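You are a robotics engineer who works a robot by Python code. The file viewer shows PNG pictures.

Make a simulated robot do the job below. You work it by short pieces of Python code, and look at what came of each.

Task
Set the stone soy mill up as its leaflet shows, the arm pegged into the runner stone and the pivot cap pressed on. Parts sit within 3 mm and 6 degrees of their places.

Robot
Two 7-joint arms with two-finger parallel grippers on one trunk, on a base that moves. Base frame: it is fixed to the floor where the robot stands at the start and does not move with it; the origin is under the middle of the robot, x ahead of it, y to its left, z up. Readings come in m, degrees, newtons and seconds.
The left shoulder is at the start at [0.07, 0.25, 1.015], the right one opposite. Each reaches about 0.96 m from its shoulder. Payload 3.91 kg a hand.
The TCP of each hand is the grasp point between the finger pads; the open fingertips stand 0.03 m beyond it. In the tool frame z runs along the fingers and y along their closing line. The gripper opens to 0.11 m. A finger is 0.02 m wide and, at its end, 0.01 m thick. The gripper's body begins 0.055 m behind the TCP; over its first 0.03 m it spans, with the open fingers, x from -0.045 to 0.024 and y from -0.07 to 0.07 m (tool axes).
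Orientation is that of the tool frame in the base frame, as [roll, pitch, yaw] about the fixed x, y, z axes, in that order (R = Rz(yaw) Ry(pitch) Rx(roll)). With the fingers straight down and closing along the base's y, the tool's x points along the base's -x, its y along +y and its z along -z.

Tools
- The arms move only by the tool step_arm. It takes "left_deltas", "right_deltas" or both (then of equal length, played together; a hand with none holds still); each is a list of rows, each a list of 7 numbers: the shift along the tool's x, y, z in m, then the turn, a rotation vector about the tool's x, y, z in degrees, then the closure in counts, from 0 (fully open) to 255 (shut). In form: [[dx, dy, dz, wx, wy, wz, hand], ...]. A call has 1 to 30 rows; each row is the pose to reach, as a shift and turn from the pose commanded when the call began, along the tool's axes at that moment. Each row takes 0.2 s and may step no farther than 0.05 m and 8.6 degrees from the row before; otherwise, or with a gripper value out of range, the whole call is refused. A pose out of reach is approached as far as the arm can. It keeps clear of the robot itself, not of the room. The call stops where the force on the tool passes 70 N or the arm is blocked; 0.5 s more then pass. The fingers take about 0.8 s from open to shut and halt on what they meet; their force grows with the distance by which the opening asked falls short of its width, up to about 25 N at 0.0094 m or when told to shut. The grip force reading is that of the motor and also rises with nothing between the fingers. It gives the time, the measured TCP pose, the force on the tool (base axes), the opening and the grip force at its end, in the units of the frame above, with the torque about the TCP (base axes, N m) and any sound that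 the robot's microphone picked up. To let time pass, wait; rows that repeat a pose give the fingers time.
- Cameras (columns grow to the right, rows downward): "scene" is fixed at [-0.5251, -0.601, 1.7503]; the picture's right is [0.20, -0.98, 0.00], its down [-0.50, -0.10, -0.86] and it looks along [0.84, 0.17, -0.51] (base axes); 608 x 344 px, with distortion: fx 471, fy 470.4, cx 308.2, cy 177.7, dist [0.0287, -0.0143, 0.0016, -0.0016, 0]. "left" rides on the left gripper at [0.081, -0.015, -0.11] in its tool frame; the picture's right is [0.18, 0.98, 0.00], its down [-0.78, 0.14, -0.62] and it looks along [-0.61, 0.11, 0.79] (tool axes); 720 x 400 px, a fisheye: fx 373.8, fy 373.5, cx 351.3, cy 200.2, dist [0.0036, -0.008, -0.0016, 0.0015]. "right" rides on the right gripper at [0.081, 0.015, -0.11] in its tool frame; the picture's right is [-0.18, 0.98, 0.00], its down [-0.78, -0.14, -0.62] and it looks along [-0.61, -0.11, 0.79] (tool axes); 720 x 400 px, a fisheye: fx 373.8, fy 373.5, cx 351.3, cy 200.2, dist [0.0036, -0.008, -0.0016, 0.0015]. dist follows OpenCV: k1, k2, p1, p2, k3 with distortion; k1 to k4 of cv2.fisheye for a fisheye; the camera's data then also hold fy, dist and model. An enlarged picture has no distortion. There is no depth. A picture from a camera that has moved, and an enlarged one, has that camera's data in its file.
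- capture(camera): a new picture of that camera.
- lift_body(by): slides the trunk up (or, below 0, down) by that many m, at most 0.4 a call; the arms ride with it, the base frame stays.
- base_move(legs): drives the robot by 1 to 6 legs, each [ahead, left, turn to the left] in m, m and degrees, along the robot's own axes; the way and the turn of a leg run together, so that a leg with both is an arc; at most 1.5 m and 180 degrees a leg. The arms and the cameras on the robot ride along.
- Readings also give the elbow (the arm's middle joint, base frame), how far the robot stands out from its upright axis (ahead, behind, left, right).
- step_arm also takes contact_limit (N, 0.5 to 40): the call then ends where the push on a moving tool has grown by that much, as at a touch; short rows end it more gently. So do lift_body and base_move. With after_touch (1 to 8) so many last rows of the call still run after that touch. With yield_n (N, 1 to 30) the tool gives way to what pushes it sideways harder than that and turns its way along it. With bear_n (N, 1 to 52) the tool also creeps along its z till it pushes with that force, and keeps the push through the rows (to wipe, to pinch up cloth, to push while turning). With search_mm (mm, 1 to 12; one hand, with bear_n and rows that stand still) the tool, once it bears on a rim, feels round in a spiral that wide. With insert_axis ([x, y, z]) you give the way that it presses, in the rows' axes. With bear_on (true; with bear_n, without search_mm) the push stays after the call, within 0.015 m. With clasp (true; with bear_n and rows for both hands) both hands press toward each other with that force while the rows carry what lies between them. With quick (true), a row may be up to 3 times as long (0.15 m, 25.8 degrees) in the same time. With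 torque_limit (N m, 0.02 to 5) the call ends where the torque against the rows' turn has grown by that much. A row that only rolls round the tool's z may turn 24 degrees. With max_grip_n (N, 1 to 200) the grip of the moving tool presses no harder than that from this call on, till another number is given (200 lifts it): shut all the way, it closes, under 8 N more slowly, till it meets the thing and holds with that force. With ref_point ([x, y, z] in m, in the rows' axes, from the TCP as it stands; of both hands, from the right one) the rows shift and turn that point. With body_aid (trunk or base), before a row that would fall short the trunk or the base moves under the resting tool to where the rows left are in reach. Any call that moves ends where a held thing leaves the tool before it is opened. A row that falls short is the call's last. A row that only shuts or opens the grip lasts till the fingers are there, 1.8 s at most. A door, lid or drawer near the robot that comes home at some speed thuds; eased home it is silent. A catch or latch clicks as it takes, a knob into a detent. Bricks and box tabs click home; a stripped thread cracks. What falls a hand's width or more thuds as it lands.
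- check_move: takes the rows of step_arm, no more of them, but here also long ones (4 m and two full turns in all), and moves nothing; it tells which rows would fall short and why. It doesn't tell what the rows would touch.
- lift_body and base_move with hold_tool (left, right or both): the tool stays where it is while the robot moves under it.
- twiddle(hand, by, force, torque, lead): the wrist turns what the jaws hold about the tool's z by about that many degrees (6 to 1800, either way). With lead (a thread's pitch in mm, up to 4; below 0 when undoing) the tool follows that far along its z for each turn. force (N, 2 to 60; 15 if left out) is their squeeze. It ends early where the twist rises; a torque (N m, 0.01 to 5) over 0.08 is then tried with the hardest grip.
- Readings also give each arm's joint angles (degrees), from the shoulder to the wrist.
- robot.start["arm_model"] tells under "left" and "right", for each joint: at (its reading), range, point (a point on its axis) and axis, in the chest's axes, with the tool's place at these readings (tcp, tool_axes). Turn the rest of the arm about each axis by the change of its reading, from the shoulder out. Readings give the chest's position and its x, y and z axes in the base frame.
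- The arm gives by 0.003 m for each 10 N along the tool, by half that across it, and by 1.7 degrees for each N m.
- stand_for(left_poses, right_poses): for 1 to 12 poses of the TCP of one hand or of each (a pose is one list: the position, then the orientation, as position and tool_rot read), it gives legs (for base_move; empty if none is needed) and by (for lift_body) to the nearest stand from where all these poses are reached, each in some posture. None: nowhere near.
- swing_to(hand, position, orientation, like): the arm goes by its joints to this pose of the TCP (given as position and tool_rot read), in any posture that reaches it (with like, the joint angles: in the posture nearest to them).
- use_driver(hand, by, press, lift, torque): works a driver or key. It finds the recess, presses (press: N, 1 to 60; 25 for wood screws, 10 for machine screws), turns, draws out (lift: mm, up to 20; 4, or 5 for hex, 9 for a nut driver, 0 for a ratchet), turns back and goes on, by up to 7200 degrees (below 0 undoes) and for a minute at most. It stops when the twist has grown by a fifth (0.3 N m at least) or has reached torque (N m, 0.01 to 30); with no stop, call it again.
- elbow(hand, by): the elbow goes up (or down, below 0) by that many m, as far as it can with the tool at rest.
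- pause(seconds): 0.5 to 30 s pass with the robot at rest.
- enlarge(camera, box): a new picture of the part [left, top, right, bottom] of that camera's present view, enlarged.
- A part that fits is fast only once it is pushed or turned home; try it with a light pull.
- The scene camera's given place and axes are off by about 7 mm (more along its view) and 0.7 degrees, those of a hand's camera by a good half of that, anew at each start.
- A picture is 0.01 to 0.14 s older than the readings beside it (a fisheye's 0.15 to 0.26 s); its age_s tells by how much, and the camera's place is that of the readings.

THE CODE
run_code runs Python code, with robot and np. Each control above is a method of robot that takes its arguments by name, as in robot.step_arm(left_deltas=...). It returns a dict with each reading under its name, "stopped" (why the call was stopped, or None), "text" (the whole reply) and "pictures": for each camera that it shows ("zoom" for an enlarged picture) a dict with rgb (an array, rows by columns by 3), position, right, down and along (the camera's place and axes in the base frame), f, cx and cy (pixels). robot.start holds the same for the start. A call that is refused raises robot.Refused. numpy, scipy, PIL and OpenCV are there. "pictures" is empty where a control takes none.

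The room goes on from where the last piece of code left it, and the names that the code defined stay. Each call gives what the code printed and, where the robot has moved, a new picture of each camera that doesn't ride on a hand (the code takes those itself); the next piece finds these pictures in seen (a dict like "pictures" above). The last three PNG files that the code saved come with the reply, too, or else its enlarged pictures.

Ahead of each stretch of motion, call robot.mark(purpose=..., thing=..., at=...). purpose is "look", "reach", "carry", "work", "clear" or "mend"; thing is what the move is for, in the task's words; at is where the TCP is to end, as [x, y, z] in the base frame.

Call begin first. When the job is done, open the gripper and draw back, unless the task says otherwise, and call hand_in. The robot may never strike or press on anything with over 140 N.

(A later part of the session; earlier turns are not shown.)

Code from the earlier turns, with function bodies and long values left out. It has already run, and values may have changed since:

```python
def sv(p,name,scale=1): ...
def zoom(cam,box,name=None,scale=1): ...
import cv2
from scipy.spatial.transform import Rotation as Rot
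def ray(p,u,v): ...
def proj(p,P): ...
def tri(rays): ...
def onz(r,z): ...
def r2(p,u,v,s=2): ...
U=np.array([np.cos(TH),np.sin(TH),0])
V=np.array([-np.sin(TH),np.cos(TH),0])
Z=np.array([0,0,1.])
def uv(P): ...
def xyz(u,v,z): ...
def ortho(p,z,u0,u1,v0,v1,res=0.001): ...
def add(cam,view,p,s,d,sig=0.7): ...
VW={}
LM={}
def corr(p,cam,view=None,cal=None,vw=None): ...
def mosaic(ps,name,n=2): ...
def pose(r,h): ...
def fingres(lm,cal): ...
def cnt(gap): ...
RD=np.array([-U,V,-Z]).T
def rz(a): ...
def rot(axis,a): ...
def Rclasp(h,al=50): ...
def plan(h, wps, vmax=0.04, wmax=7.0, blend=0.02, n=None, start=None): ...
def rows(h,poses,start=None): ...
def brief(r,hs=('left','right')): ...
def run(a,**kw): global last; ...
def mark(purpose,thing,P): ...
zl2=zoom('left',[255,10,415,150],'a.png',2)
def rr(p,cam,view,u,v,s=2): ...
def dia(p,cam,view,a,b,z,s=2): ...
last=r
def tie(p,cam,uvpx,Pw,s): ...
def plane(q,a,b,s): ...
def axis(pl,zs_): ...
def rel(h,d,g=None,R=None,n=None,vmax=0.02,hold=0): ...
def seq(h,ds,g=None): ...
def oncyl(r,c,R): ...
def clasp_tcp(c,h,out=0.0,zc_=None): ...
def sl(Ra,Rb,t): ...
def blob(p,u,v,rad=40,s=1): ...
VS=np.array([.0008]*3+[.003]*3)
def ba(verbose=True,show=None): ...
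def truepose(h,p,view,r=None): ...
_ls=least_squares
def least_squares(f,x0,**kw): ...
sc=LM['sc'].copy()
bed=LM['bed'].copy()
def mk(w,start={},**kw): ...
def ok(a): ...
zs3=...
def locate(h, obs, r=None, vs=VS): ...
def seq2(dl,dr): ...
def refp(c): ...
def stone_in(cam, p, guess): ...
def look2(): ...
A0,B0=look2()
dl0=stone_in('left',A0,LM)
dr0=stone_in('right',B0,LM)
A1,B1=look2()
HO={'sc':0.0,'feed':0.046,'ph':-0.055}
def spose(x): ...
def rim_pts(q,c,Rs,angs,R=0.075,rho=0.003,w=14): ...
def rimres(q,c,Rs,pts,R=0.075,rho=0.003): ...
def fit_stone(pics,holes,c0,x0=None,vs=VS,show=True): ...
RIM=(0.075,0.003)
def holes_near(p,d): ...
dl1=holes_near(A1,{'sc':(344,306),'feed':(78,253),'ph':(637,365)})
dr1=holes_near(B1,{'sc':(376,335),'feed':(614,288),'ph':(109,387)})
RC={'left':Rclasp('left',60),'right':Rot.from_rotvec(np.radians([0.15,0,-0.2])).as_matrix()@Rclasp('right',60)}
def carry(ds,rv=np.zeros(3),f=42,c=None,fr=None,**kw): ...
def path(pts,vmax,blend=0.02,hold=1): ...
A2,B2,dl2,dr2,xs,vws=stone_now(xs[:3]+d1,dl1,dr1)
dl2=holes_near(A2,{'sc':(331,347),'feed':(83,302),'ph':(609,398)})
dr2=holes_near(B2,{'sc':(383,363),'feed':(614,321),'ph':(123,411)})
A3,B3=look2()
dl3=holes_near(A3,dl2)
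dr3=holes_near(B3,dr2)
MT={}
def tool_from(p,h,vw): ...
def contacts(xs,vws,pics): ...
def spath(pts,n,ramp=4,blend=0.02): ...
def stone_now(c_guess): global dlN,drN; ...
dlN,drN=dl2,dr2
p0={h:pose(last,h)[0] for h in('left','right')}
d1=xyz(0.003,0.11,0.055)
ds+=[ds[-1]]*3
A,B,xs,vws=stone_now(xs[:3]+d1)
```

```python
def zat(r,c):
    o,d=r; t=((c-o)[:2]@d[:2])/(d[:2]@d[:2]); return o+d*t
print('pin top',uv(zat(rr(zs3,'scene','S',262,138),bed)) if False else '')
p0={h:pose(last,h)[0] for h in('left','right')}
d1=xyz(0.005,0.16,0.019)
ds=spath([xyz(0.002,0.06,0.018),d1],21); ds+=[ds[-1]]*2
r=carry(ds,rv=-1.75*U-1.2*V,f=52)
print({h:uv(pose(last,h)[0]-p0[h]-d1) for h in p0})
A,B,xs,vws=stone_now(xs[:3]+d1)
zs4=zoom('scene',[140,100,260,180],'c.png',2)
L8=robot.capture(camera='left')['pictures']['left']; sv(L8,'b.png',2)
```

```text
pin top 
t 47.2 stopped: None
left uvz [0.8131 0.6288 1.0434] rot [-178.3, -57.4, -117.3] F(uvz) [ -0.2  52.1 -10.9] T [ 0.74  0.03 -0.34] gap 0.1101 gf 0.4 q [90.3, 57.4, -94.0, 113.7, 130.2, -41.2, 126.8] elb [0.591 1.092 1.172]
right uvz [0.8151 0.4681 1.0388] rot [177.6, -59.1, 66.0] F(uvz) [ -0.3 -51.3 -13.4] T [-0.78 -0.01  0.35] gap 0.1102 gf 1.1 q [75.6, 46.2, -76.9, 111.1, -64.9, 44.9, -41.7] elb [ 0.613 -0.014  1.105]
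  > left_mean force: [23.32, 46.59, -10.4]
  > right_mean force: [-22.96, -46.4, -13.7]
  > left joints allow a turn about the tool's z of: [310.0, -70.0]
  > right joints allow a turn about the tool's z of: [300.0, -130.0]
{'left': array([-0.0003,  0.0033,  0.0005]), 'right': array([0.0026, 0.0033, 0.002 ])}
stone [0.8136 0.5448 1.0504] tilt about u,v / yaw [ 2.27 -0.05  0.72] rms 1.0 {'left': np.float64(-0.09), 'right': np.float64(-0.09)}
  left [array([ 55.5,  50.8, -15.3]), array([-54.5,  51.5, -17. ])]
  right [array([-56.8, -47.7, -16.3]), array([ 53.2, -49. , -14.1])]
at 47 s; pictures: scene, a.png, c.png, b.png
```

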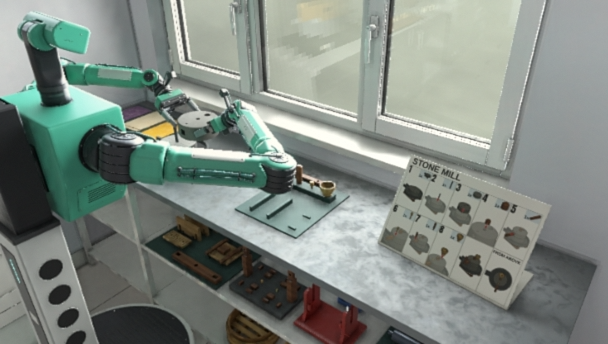

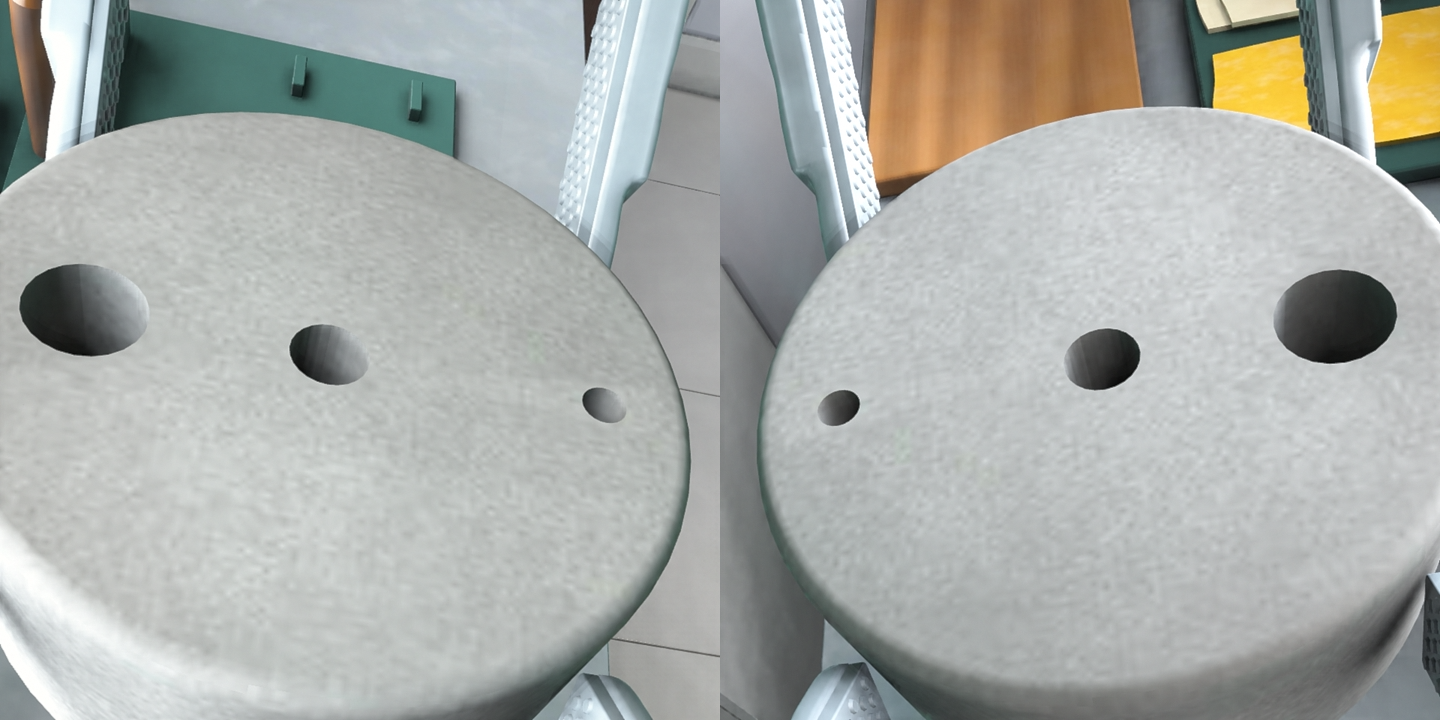

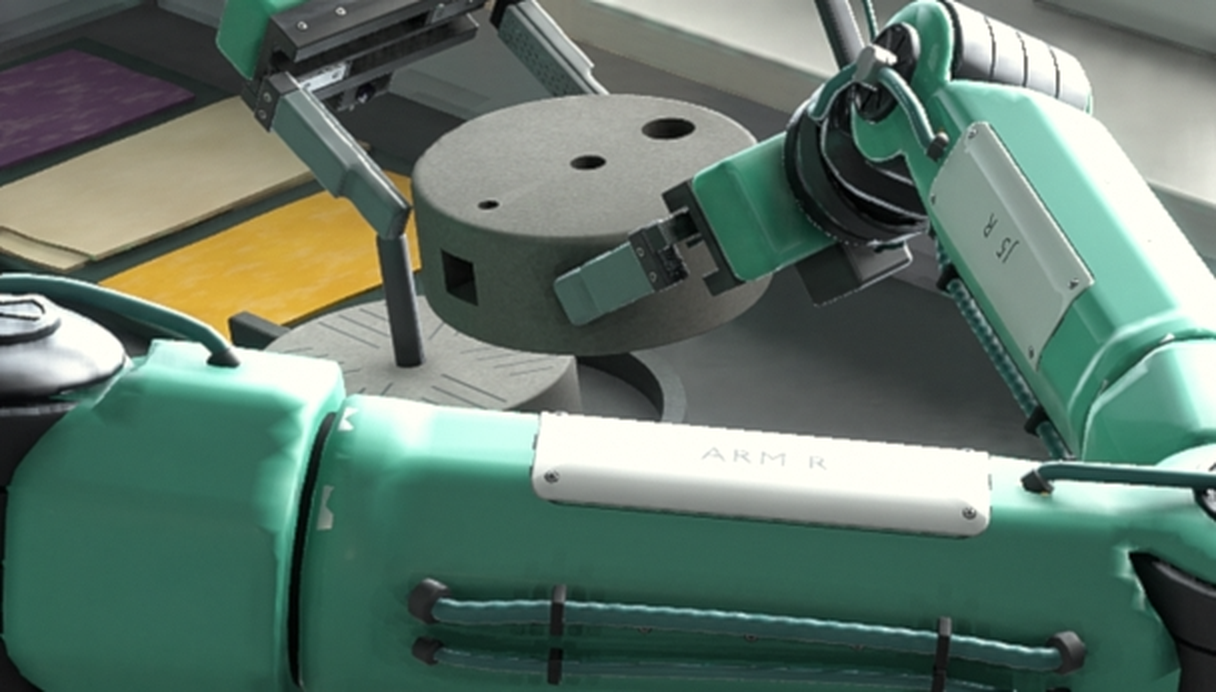

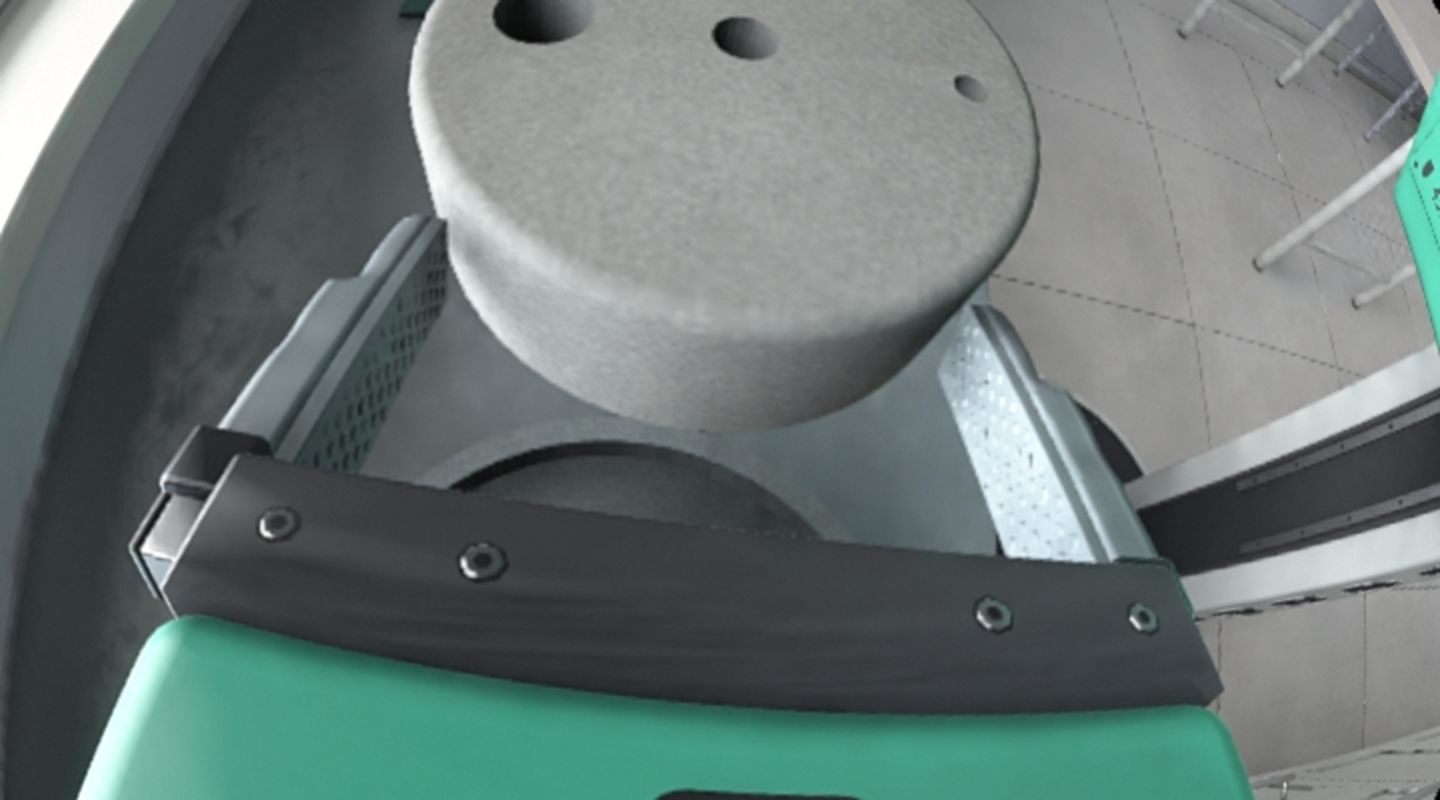

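```python
def carry(ds,rv=np.zeros(3),f=52,c=None,fr=None,dif=np.zeros(3),**kw):
    n=len(ds); a={}
    fr=np.clip(np.arange(1,n+1)/max(1,n-2),0,1) if fr is None else fr
    for h,s in(('left',.5),('right',-.5)):
        a[h+'_deltas']=[[float(x) for x in np.r_[RC[h].T@(d+s*k*dif),RC[h].T@(rv*k),0]] for d,k in zip(ds,fr)]
    P,_=pose(last,'right'); Pl,_=pose(last,'left'); c=(P+Pl)/2-[0,0,0.007] if c is None else c
    r=run(a,clasp=True,bear_n=f,ref_point=[float(x) for x in RC['right'].T@(c-P)],**kw)
    for h in RC: RC[h]=Rot.from_rotvec(np.radians(rv)).as_matrix()@RC[h]
    return r
print('pin top',uv(zat(rr(zs3,'scene','S',262,138),bed)),uv(zat(rr(zs3,'scene','S',273,221),bed)))
p0={h:pose(last,h)[0] for h in('left','right')}
d1=bed-(xs[:3]+0.0016*V); d1[2]=-0.006; d1-=0.002*V+0.001*U; print(uv(d1))
ds=spath([d1],21); ds+=[ds[-1]]*2
r=carry(ds,rv=-1.8*U-0.5*Z,dif=np.array([0,0,-0.002]))
print({h:uv(pose(last,h)[0]-p0[h]-d1) for h in p0})
A,B,xs,vws=stone_now(xs[:3]+d1)
zs4=zoom('scene',[135,100,225,180],'c.png',2)
L8=robot.capture(camera='left')['pictures']['left']; R8=robot.capture(camera='right')['pictures']['right']; mosaic([cv2.resize(np.asarray(q['rgb']).astype('uint8'),None,fx=1.7,fy=1.7,interpolation=cv2.INTER_CUBIC) for q in(L8,R8)],'b.png',1)
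```

```text
pin top [0.8201 0.7043 0.9753] [0.8187 0.7053 0.9063]
[ 0.0046  0.1566 -0.006 ]
t 52.0 stopped: None
left uvz [0.8188 0.7869 1.0357] rot [-178.4, -59.0, -117.3] F(uvz) [ 1.6 52.2 -5.7] T [ 0.75  0.11 -0.12] gap 0.1101 gf 1.0 q [81.9, 72.8, -85.5, 106.3, 141.3, -58.6, 106.7] elb [0.494 1.143 1.155]
right uvz [0.8175 0.626  1.0361] rot [177.7, -57.0, 65.7] F(uvz) [ -1.4 -52.  -12.8] T [-0.77 -0.05  0.32] gap 0.1102 gf 1.1 q [81.8, 25.0, -84.4, 103.2, -79.6, 38.5, -22.3] elb [0.702 0.109 1.124]
  > left_mean force: [24.39, 45.97, -5.79]
  > right_mean force: [-23.73, -45.13, -12.04]
  > left joints allow a turn about the tool's z of: [290.0, -70.0]
  > right joints allow a turn about the tool's z of: [310.0, -150.0]
{'left': array([ 0.0012,  0.0016, -0.0017]), 'right': array([-0.0022,  0.0014,  0.0033])}
stone [0.8196 0.7042 1.0441] tilt about u,v / yaw [ 0.37 -0.08  0.49] rms 1.12 {'left': np.float64(-0.11), 'right': np.float64(-0.16)}
  left [array([ 55.4,  50.9, -15.2]), array([-54.6,  51.5, -16.8])]
  right [array([-56.8, -47.7, -16.3]), array([ 53.2, -49.1, -14. ])]
at 52 s; pictures: scene, a.png, c.png, b.png
```

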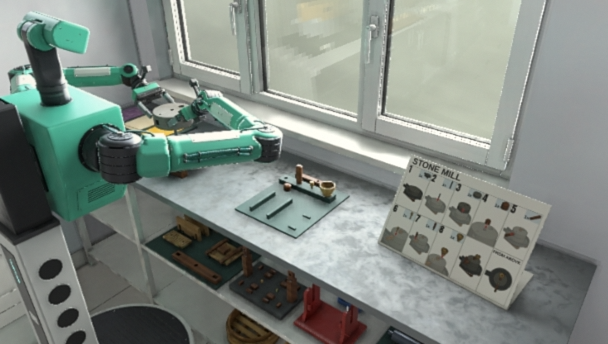

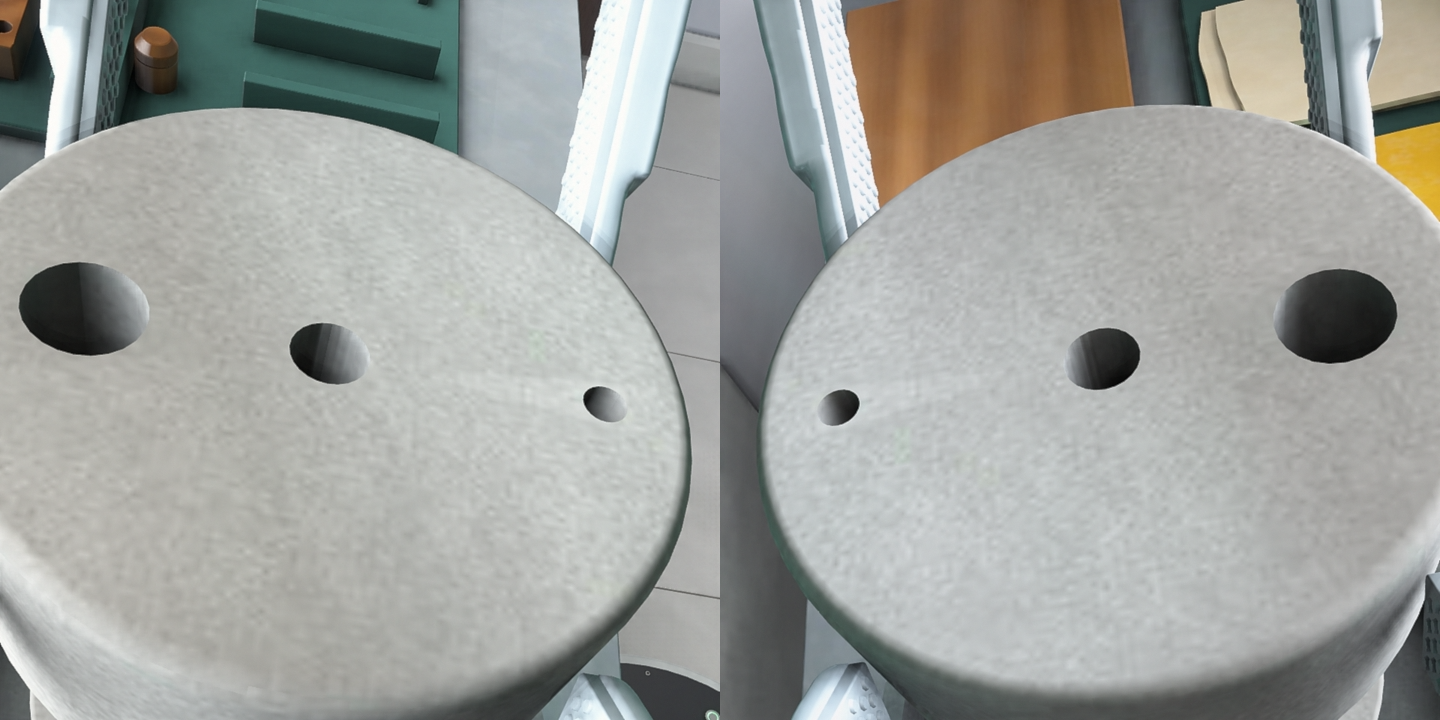

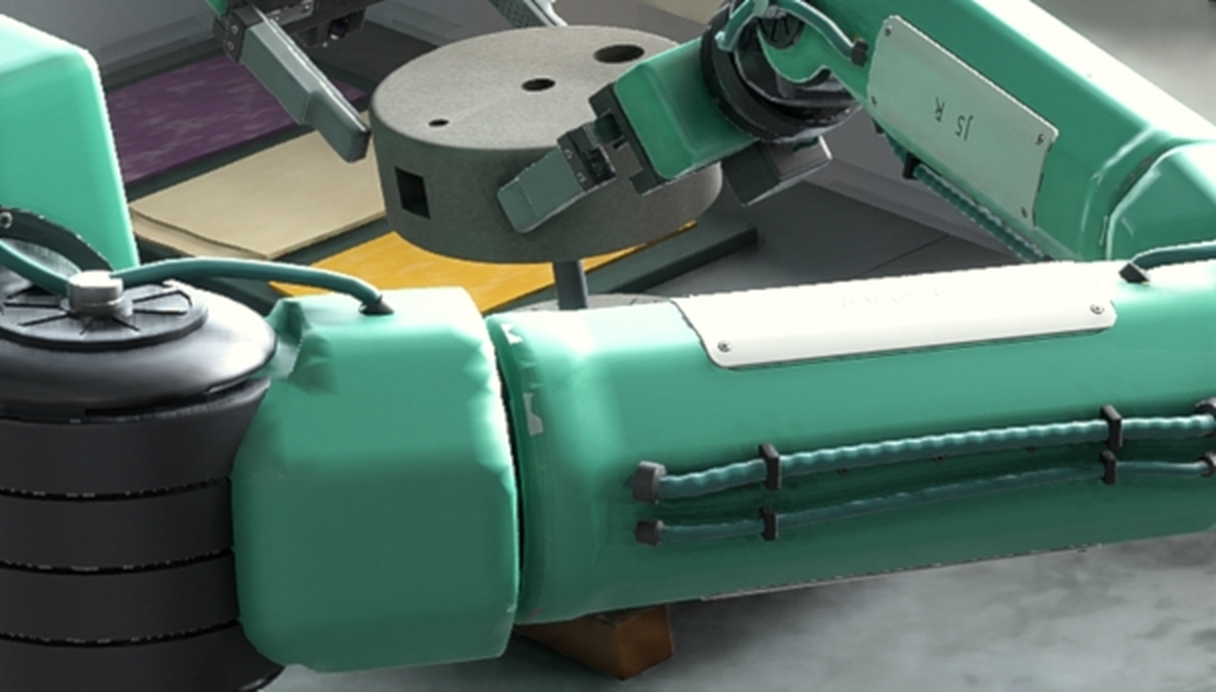

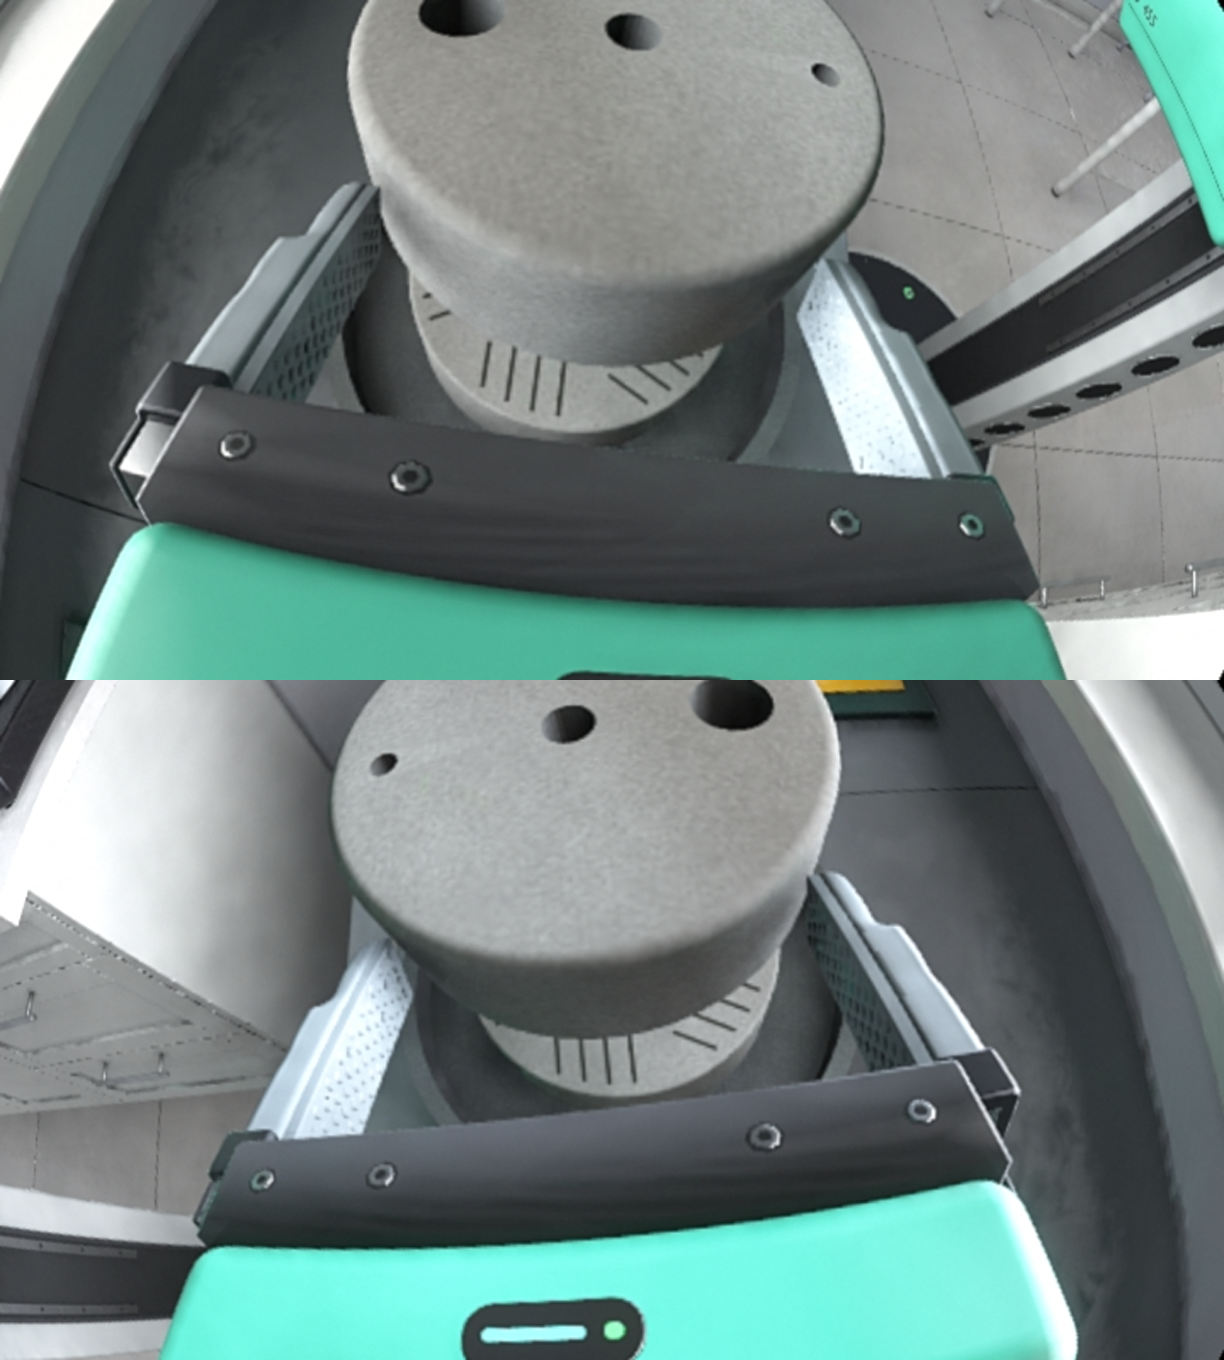

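```python
r=robot.pause(seconds=0.6); last=r; brief(r)
gl=zoom('left',[230,150,440,270]); gr=zoom('right',[260,150,470,270]); mosaic([gl,gr],'a.png')
S=robot.capture(camera='scene')['pictures']['scene']
zoom('scene',[0,30,200,170],'b.png',2)
```

```text
t 52.6 stopped: None
left uvz [0.8188 0.7869 1.0358] rot [-178.4, -59.0, -117.3] F(uvz) [ 2.1 51.4 -5.5] T [ 0.72  0.08 -0.11] gap 0.1101 gf 0.0 q [81.9, 72.8, -85.5, 106.3, 141.3, -58.6, 106.7] elb [0.494 1.143 1.155]
right uvz [0.8175 0.626  1.0361] rot [177.7, -57.0, 65.7] F(uvz) [ -2.1 -50.9 -11.4] T [-0.77 -0.12  0.34] gap 0.1102 gf 0.6 q [81.8, 25.0, -84.4, 103.2, -79.7, 38.5, -22.3] elb [0.702 0.109 1.124]
  > left_mean force: [24.12, 45.39, -5.36]
  > right_mean force: [-24.07, -45.61, -12.28]
at 53 s; pictures: scene, a.png, b.png
```

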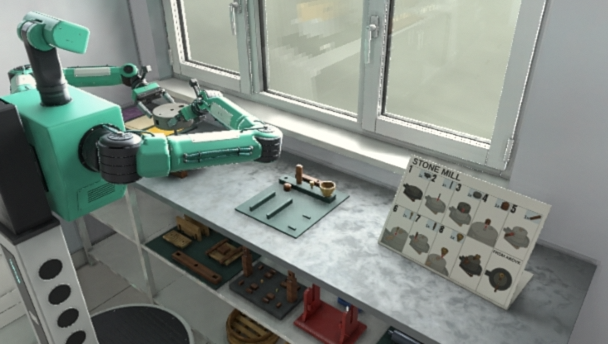

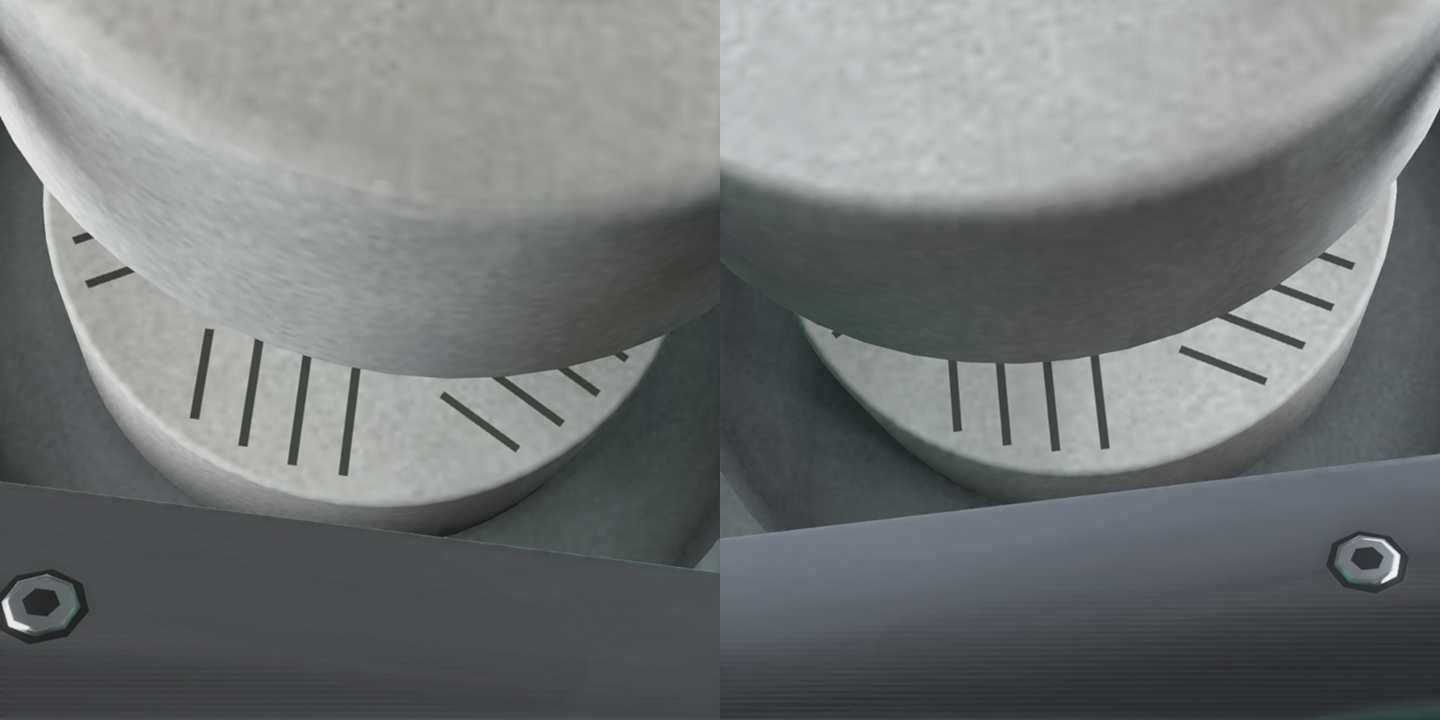

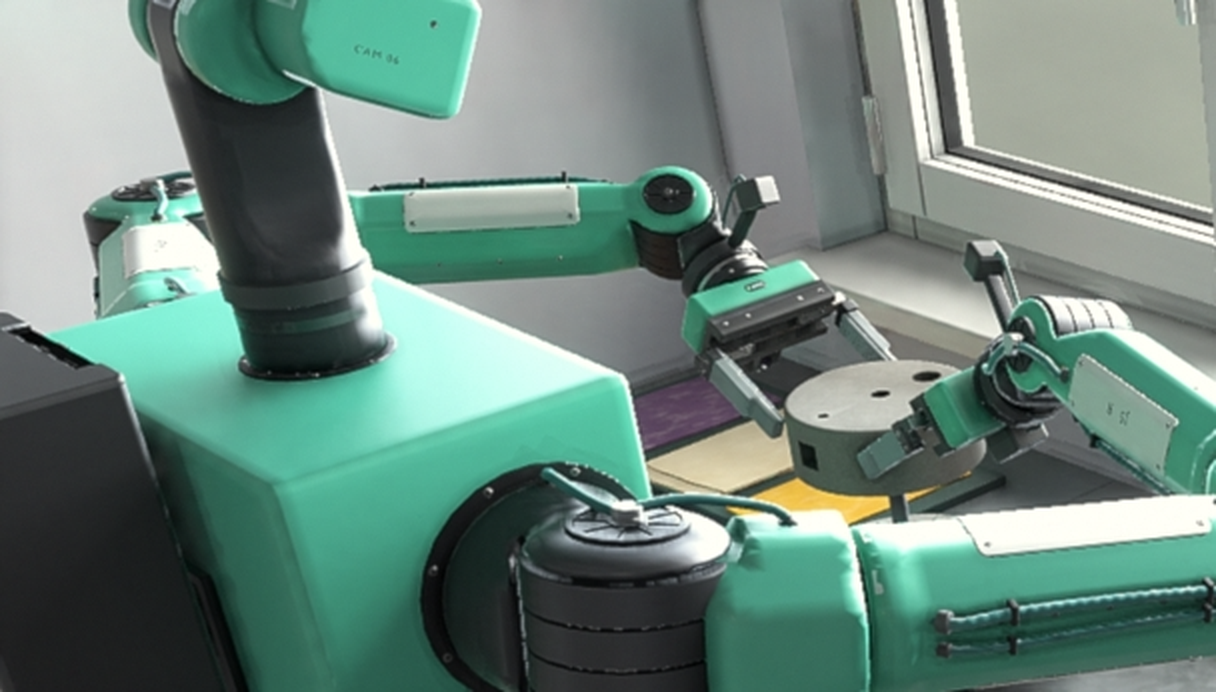

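```python
q=corr(zl2,'left','L2')
def G(u_,v_): return onz(r2(q,u_,v_),bed[2])
c2=G(750,701)
def GW(u_,v_): return G(u_,v_)-c2+bed
GL=[(GW(*a_),b_) for a_,b_ in[((683,1165),(343,475)),((591,1143),(292,464)),((502,1108),(243,445)),((415,1060),(194,418)),((441,919),(209,329)),((1001,1142),(517,448)),((864,1047),(442,395)),((1083,1106),(562,424)),((1150,1061),(598,393)),((218,835),(87,285)),((193,764),(74,241))]]
GRr=[(GW(*a_),(b_[0]-720,b_[1])) for a_,b_ in[((809,299),(1105,448)),((888,320),(1056,450)),((965,351),(1007,444)),((1042,391),(957,431)),((524,303),(1266,382)),((648,385),(1181,349)),((444,328),(1304,346)),((374,362),(1333,308)),((315,405),(1354,266))]]
def single(h,p,holes,gp,gobs,c0):
    rims=[]; x=np.r_[c0,np.zeros(9)]
    for it in range(3):
        def res(y):
            c,Rs=spose(y[:6]); v=y[6:]; qq=corr(p,h,vw=v); qg=corr(gp,h,vw=v); out=[y[3:6]/0.03,v/VS]
            out+=[(proj(qq,c+Rs[:,0]*HO[k])-p_)/0.6 for k,p_ in holes.items()]
            out+=[(proj(qg,Pw)-p_)/1.0 for Pw,p_ in gobs]
            if rims: out.append(rimres(qq,c,Rs,rims,*RIM)/0.0004)
            return np.concatenate(out)
        s=_ls(res,x,x_scale=0.001,method='lm'); x=s.x
        m=-90 if h=='left' else 90
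        rims=rim_pts(corr(p,h,vw=x[6:]),*spose(x[:6]),np.arange(m-66,m+67,6),*RIM,w=14 if it==0 else 8)
    print(h,'stone-bed',uv(x[:3]-bed),np.round(uv(np.degrees(x[3:6])),2),'view',np.round(x[6:9]*1000,1),np.round(np.degrees(x[9:]),2),'rms',np.sqrt((s.fun**2).mean()))
    return x
single('left',A,dlN,gl,GL,xs[:3]); single('right',B,drN,gr,GRr,xs[:3])
print('level reference'); single('left',A0,dl0,A0,[],sc); single('right',B0,dr0,B0,[],sc); print(uv(sc-bed))
qs=corr(zs4,'scene'); print('scene hole',uv(onz(r2(qs,538,85),xs[2])-bed),'pin',uv(zat(r2(qs,570,285),bed)-bed))
```

```text
left stone-bed [-0.0003 -0.0002  0.1386] [ 1.31 -0.34  0.77] view [ 0.2  0.  -0.4] [0.04 0.03 0.05] rms 0.7765697158230235
right stone-bed [-0.0003  0.      0.1382] [-0.33 -0.01  0.46] view [-0.4 -0.2  0.7] [ 0.04 -0.12 -0.03] rms 0.7318580413578422
level reference
left stone-bed [-0.0216 -0.52   -0.0241] [ 0.83 -0.07  0.53] view [ 0. -0. -0.] [0.01 0.   0.01] rms 0.5640556866052221
right stone-bed [-0.0189 -0.5182 -0.0235] [-0.86 -0.03 -0.08] view [-0. -0. -0.] [ 0.01 -0.   -0.  ] rms 0.6918564538818706
[-0.021  -0.518  -0.0226]
scene hole [-0.0008 -0.0009  0.1395] pin [-0.0002  0.0001  0.0395]
at 53 s; pictures: none, as the robot has not moved
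```

```python
mark('carry','runner stone',pose(last,'right')[0]-[0,0,0.085])
p0={h:pose(last,h)[0] for h in('left','right')}
d1=xyz(0.0003,0,-0.03)
ds=spath([d1],9,ramp=3); ds+=[ds[-1]]*2
r=carry(ds,dif=np.array([0,0,-0.0005]))
print({h:uv(pose(last,h)[0]-p0[h]-d1) for h in p0})
A,B,xs,vws=stone_now(xs[:3]+d1)
```

```text
t 55.0 stopped: None
left uvz [0.819  0.7877 1.0055] rot [-178.3, -58.9, -117.3] F(uvz) [ 2.4 52.  -5.9] T [ 0.77  0.11 -0.09] gap 0.1101 gf 0.1 q [78.5, 72.5, -86.0, 105.7, 140.9, -56.7, 103.6] elb [0.5   1.144 1.146]
right uvz [0.8191 0.6253 1.006 ] rot [177.8, -56.9, 65.8] F(uvz) [ -2.3 -51.9 -11.2] T [-0.82 -0.1   0.4 ] gap 0.1102 gf 1.0 q [79.2, 24.8, -85.6, 102.4, -81.0, 37.0, -24.2] elb [0.698 0.113 1.105]
  > left_mean force: [24.85, 46.14, -6.2]
  > right_mean force: [-24.62, -46.0, -11.89]
  > left joints allow a turn about the tool's z of: [290.0, -70.0]
  > right joints allow a turn about the tool's z of: [310.0, -150.0]
{'left': array([-0.0002,  0.0008, -0.0003]), 'right': array([ 0.0013, -0.0007, -0.0001])}
stone [0.8203 0.7052 1.0136] tilt about u,v / yaw [ 0.18 -0.23  0.59] rms 1.05 {'left': np.float64(-0.13), 'right': np.float64(-0.13)}
  left [array([ 55.5,  50.8, -15.3]), array([-54.5,  51.5, -16.9])]
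  right [array([-56.8, -47.7, -16.2]), array([ 53.2, -49.1, -14. ])]
at 55 s; pictures: scene, a.png
```

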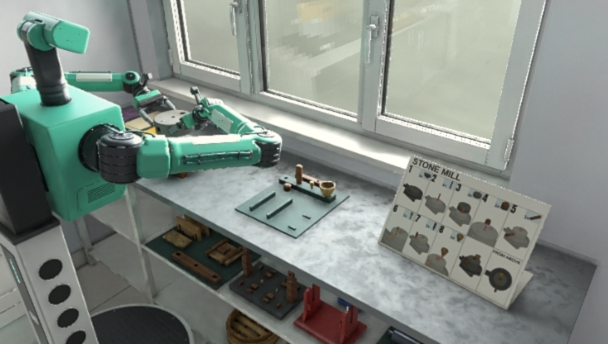

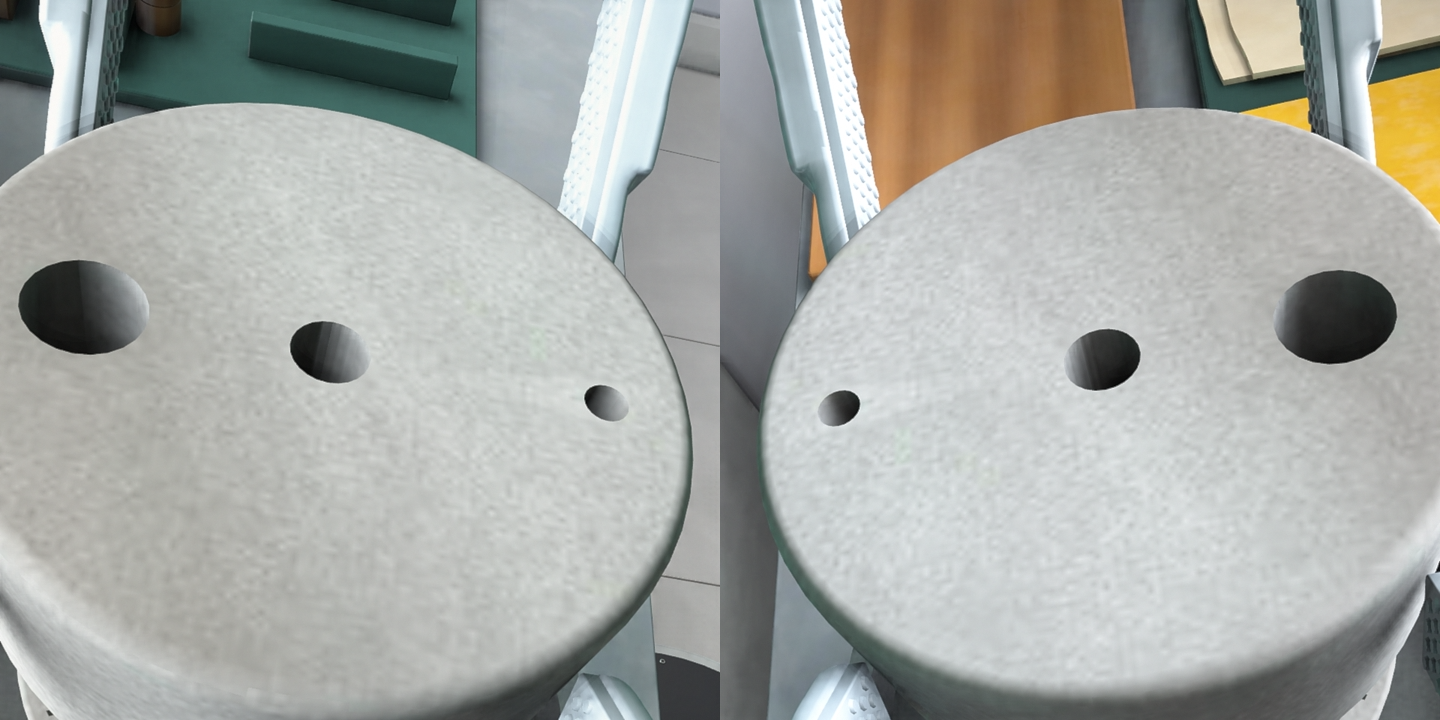

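```python
p0={h:pose(last,h)[0] for h in('left','right')}
d1=xyz(-0.0003,-0.0003,-0.0585)
ds=spath([d1],15,ramp=5); ds+=[ds[-1]]*2
r=carry(ds)
print({h:uv(pose(last,h)[0]-p0[h]-d1) for h in p0})
A,B,xs,vws=stone_now(xs[:3]+d1+[0,0,0.003])
```

```text
t 58.6 stopped: None
left uvz [0.8182 0.7874 0.9505] rot [-178.6, -59.5, -117.4] F(uvz) [ 1.2 53.3  0. ] T [ 0.42  0.3  -0.26] gap 0.1101 gf 0.7 q [72.1, 70.8, -86.4, 103.0, 141.8, -54.3, 96.7] elb [0.502 1.138 1.125]
right uvz [0.8181 0.6258 0.9525] rot [178.0, -57.4, 65.3] F(uvz) [ -0.8 -51.9  -4.3] T [-0.54  0.14  0.42] gap 0.1102 gf 1.0 q [74.1, 24.5, -87.4, 100.5, -83.0, 34.0, -27.9] elb [0.693 0.113 1.075]
  > left_mean force: [24.44, 46.81, 0.47]
  > right_mean force: [-22.81, -46.45, -3.63]
  > left joints allow a turn about the tool's z of: [280.0, -80.0]
  > right joints allow a turn about the tool's z of: [320.0, -140.0]
{'left': array([-0.0004, -0.0001,  0.0035]), 'right': array([-0.0007,  0.0007,  0.005 ])}
poor sc ((333.5093688964844, 330.2382507324219), (86.5, 112.8), 0.056)
poor sc ((378.6761474609375, 338.25604248046875), (74.8, 113.0), 0.054)
stone [0.8196 0.706  0.9597] tilt about u,v / yaw [0.17 0.06 0.42] rms 0.99 {'left': np.float64(-0.11), 'right': np.float64(-0.11)}
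  left [array([ 55.5,  51. , -15. ]), array([-54.5,  51.7, -16.6])]
  right [array([-56.9, -47.7, -16.2]), array([ 53. , -49.1, -13.8])]
at 59 s; pictures: scene, a.png
```

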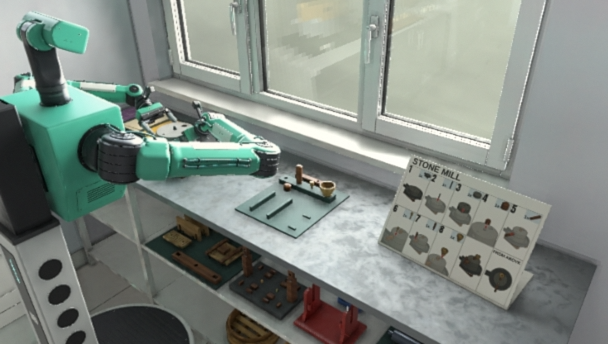

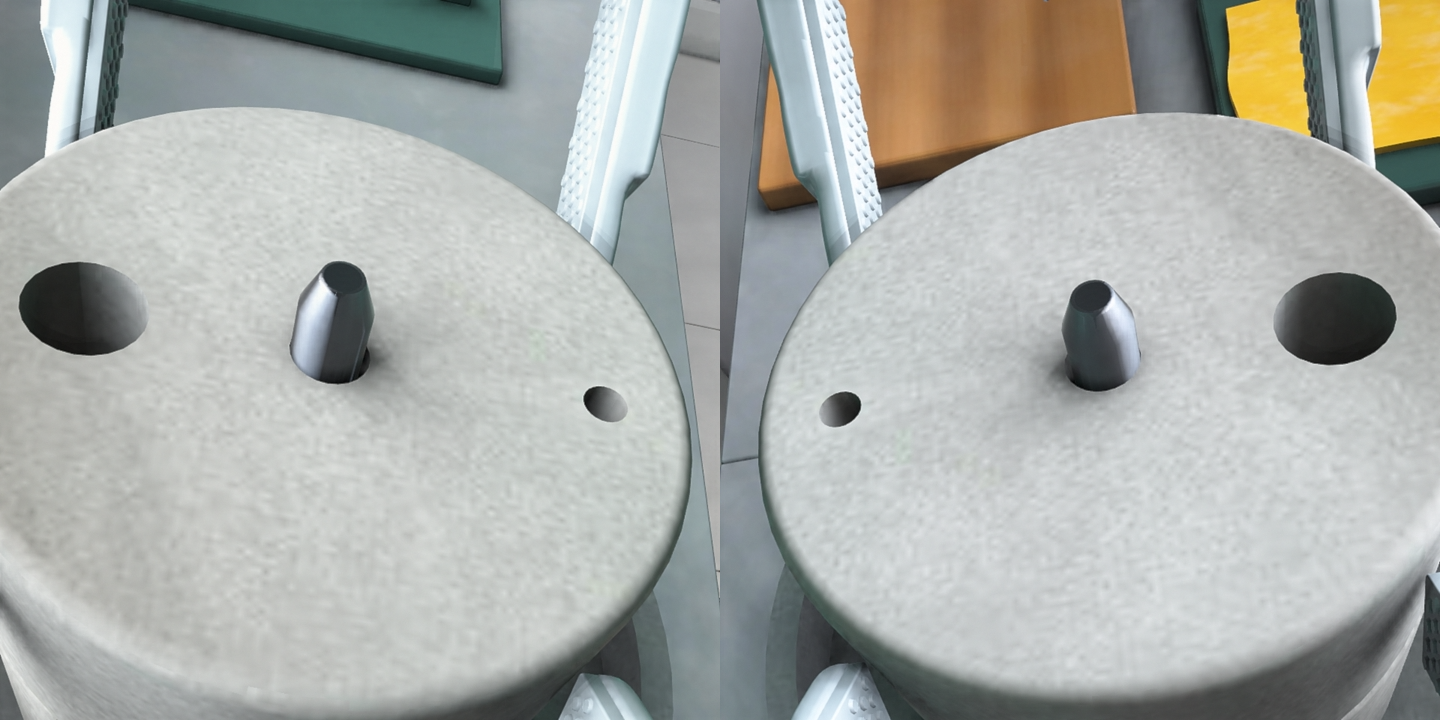

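```python
def cmdpose(h):
    P,Rm=pose(last,h); F=Rm.T@np.array(last[h+'_force']); T=np.array(last[h+'_wrist_torque'])
    return P-Rm@(F*np.array([.00015,.00015,.0003])), Rot.from_rotvec(-np.radians(1.7)*T).as_matrix()@Rm
def tilt(a): return rot(V,-a)@RD   # fingers lean forward by a
R20=tilt(20); print(uv(R20[:,2]))
cap=LM['cap'].copy(); capT=np.array([cap[0],cap[1],0.8217])-R20[:,2]*0.021
st={h:cmdpose(h) for h in('left','right')}; print({h:uv(st[h][0]) for h in st},{h:np.degrees(Rot.from_matrix(st[h][1]@RC[h].T).as_rotvec()) for h in st})
Pr,Rr=st['right']; Pl,Rl=st['left']
pre_r=[(Pr-V*d,Rr,0) for d in(0.005,0.014,0.028)]; pre_l=[(Pl+V*d,Rl,0) for d in(0.005,0.014,0.028)]
pr=plan('right',[(Pr-V*0.09+Z*0.02,sl(Rr,R20,0.08),0),(xyz(0.89,0.30,0.985),sl(Rr,R20,0.85),cnt(0.06)),(capT+Z*0.075,R20,cnt(0.05))],start=(pre_r[-1][0],Rr))
RL=Rclasp('left',72); obsL=xyz(0.76,0.89,1.01)
pl_=plan('left',[(Pl+V*0.075+Z*0.012,sl(Rl,RL,0.3),0),(obsL,RL,0)],start=(pre_l[-1][0],Rl),vmax=0.025)
pl_+=[pl_[-1]]*(len(pr)-len(pl_))
a={'right_deltas':rows('right',pre_r+pr,start=st['right']),'left_deltas':rows('left',pre_l+pl_,start=st['left'])}
print(len(a['right_deltas']))
if ok(a):
    mark('reach','pivot cap',capT)
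    r=run(a)
    R9=robot.capture(camera='right')['pictures']['right']; L9=robot.capture(camera='left')['pictures']['left']
    sv(R9,'a.png',2); sv(L9,'b.png',2)
```

```text
[ 0.342  -0.     -0.9397]
{'left': array([0.8181, 0.7735, 0.947 ]), 'right': array([0.8183, 0.6388, 0.9498])} {'left': array([ 0.7365, -0.3842,  0.7219]), 'right': array([-0.7486,  0.202 , -0.4892])}
22
t 64.0 stopped: None
left uvz [0.7581 0.8811 1.0139] rot [180.0, -72.7, -116.8] F(uvz) [-0.3 -0.3  0.4] T [ 0.    0.   -0.04] gap 0.1102 gf 0.2 q [66.2, 85.2, -79.5, 103.1, 161.2, -68.4, 82.9] elb [0.407 1.167 1.153]
right uvz [0.9173 0.2252 0.9169] rot [178.9, 20.3, 154.0] F(uvz) [0.2 0.5 0.6] T [-0.02  0.    0.02] gap 0.0502 gf 0.1 q [86.1, 52.1, -95.9, 101.6, -109.6, 67.8, -127.7] elb [ 0.592 -0.038  1.15 ]
  > left joints allow a turn about the tool's z of: [250.0, -90.0]
  > right joints allow a turn about the tool's z of: [310.0, -40.0]
at 64 s; pictures: scene, a.png, b.png
```

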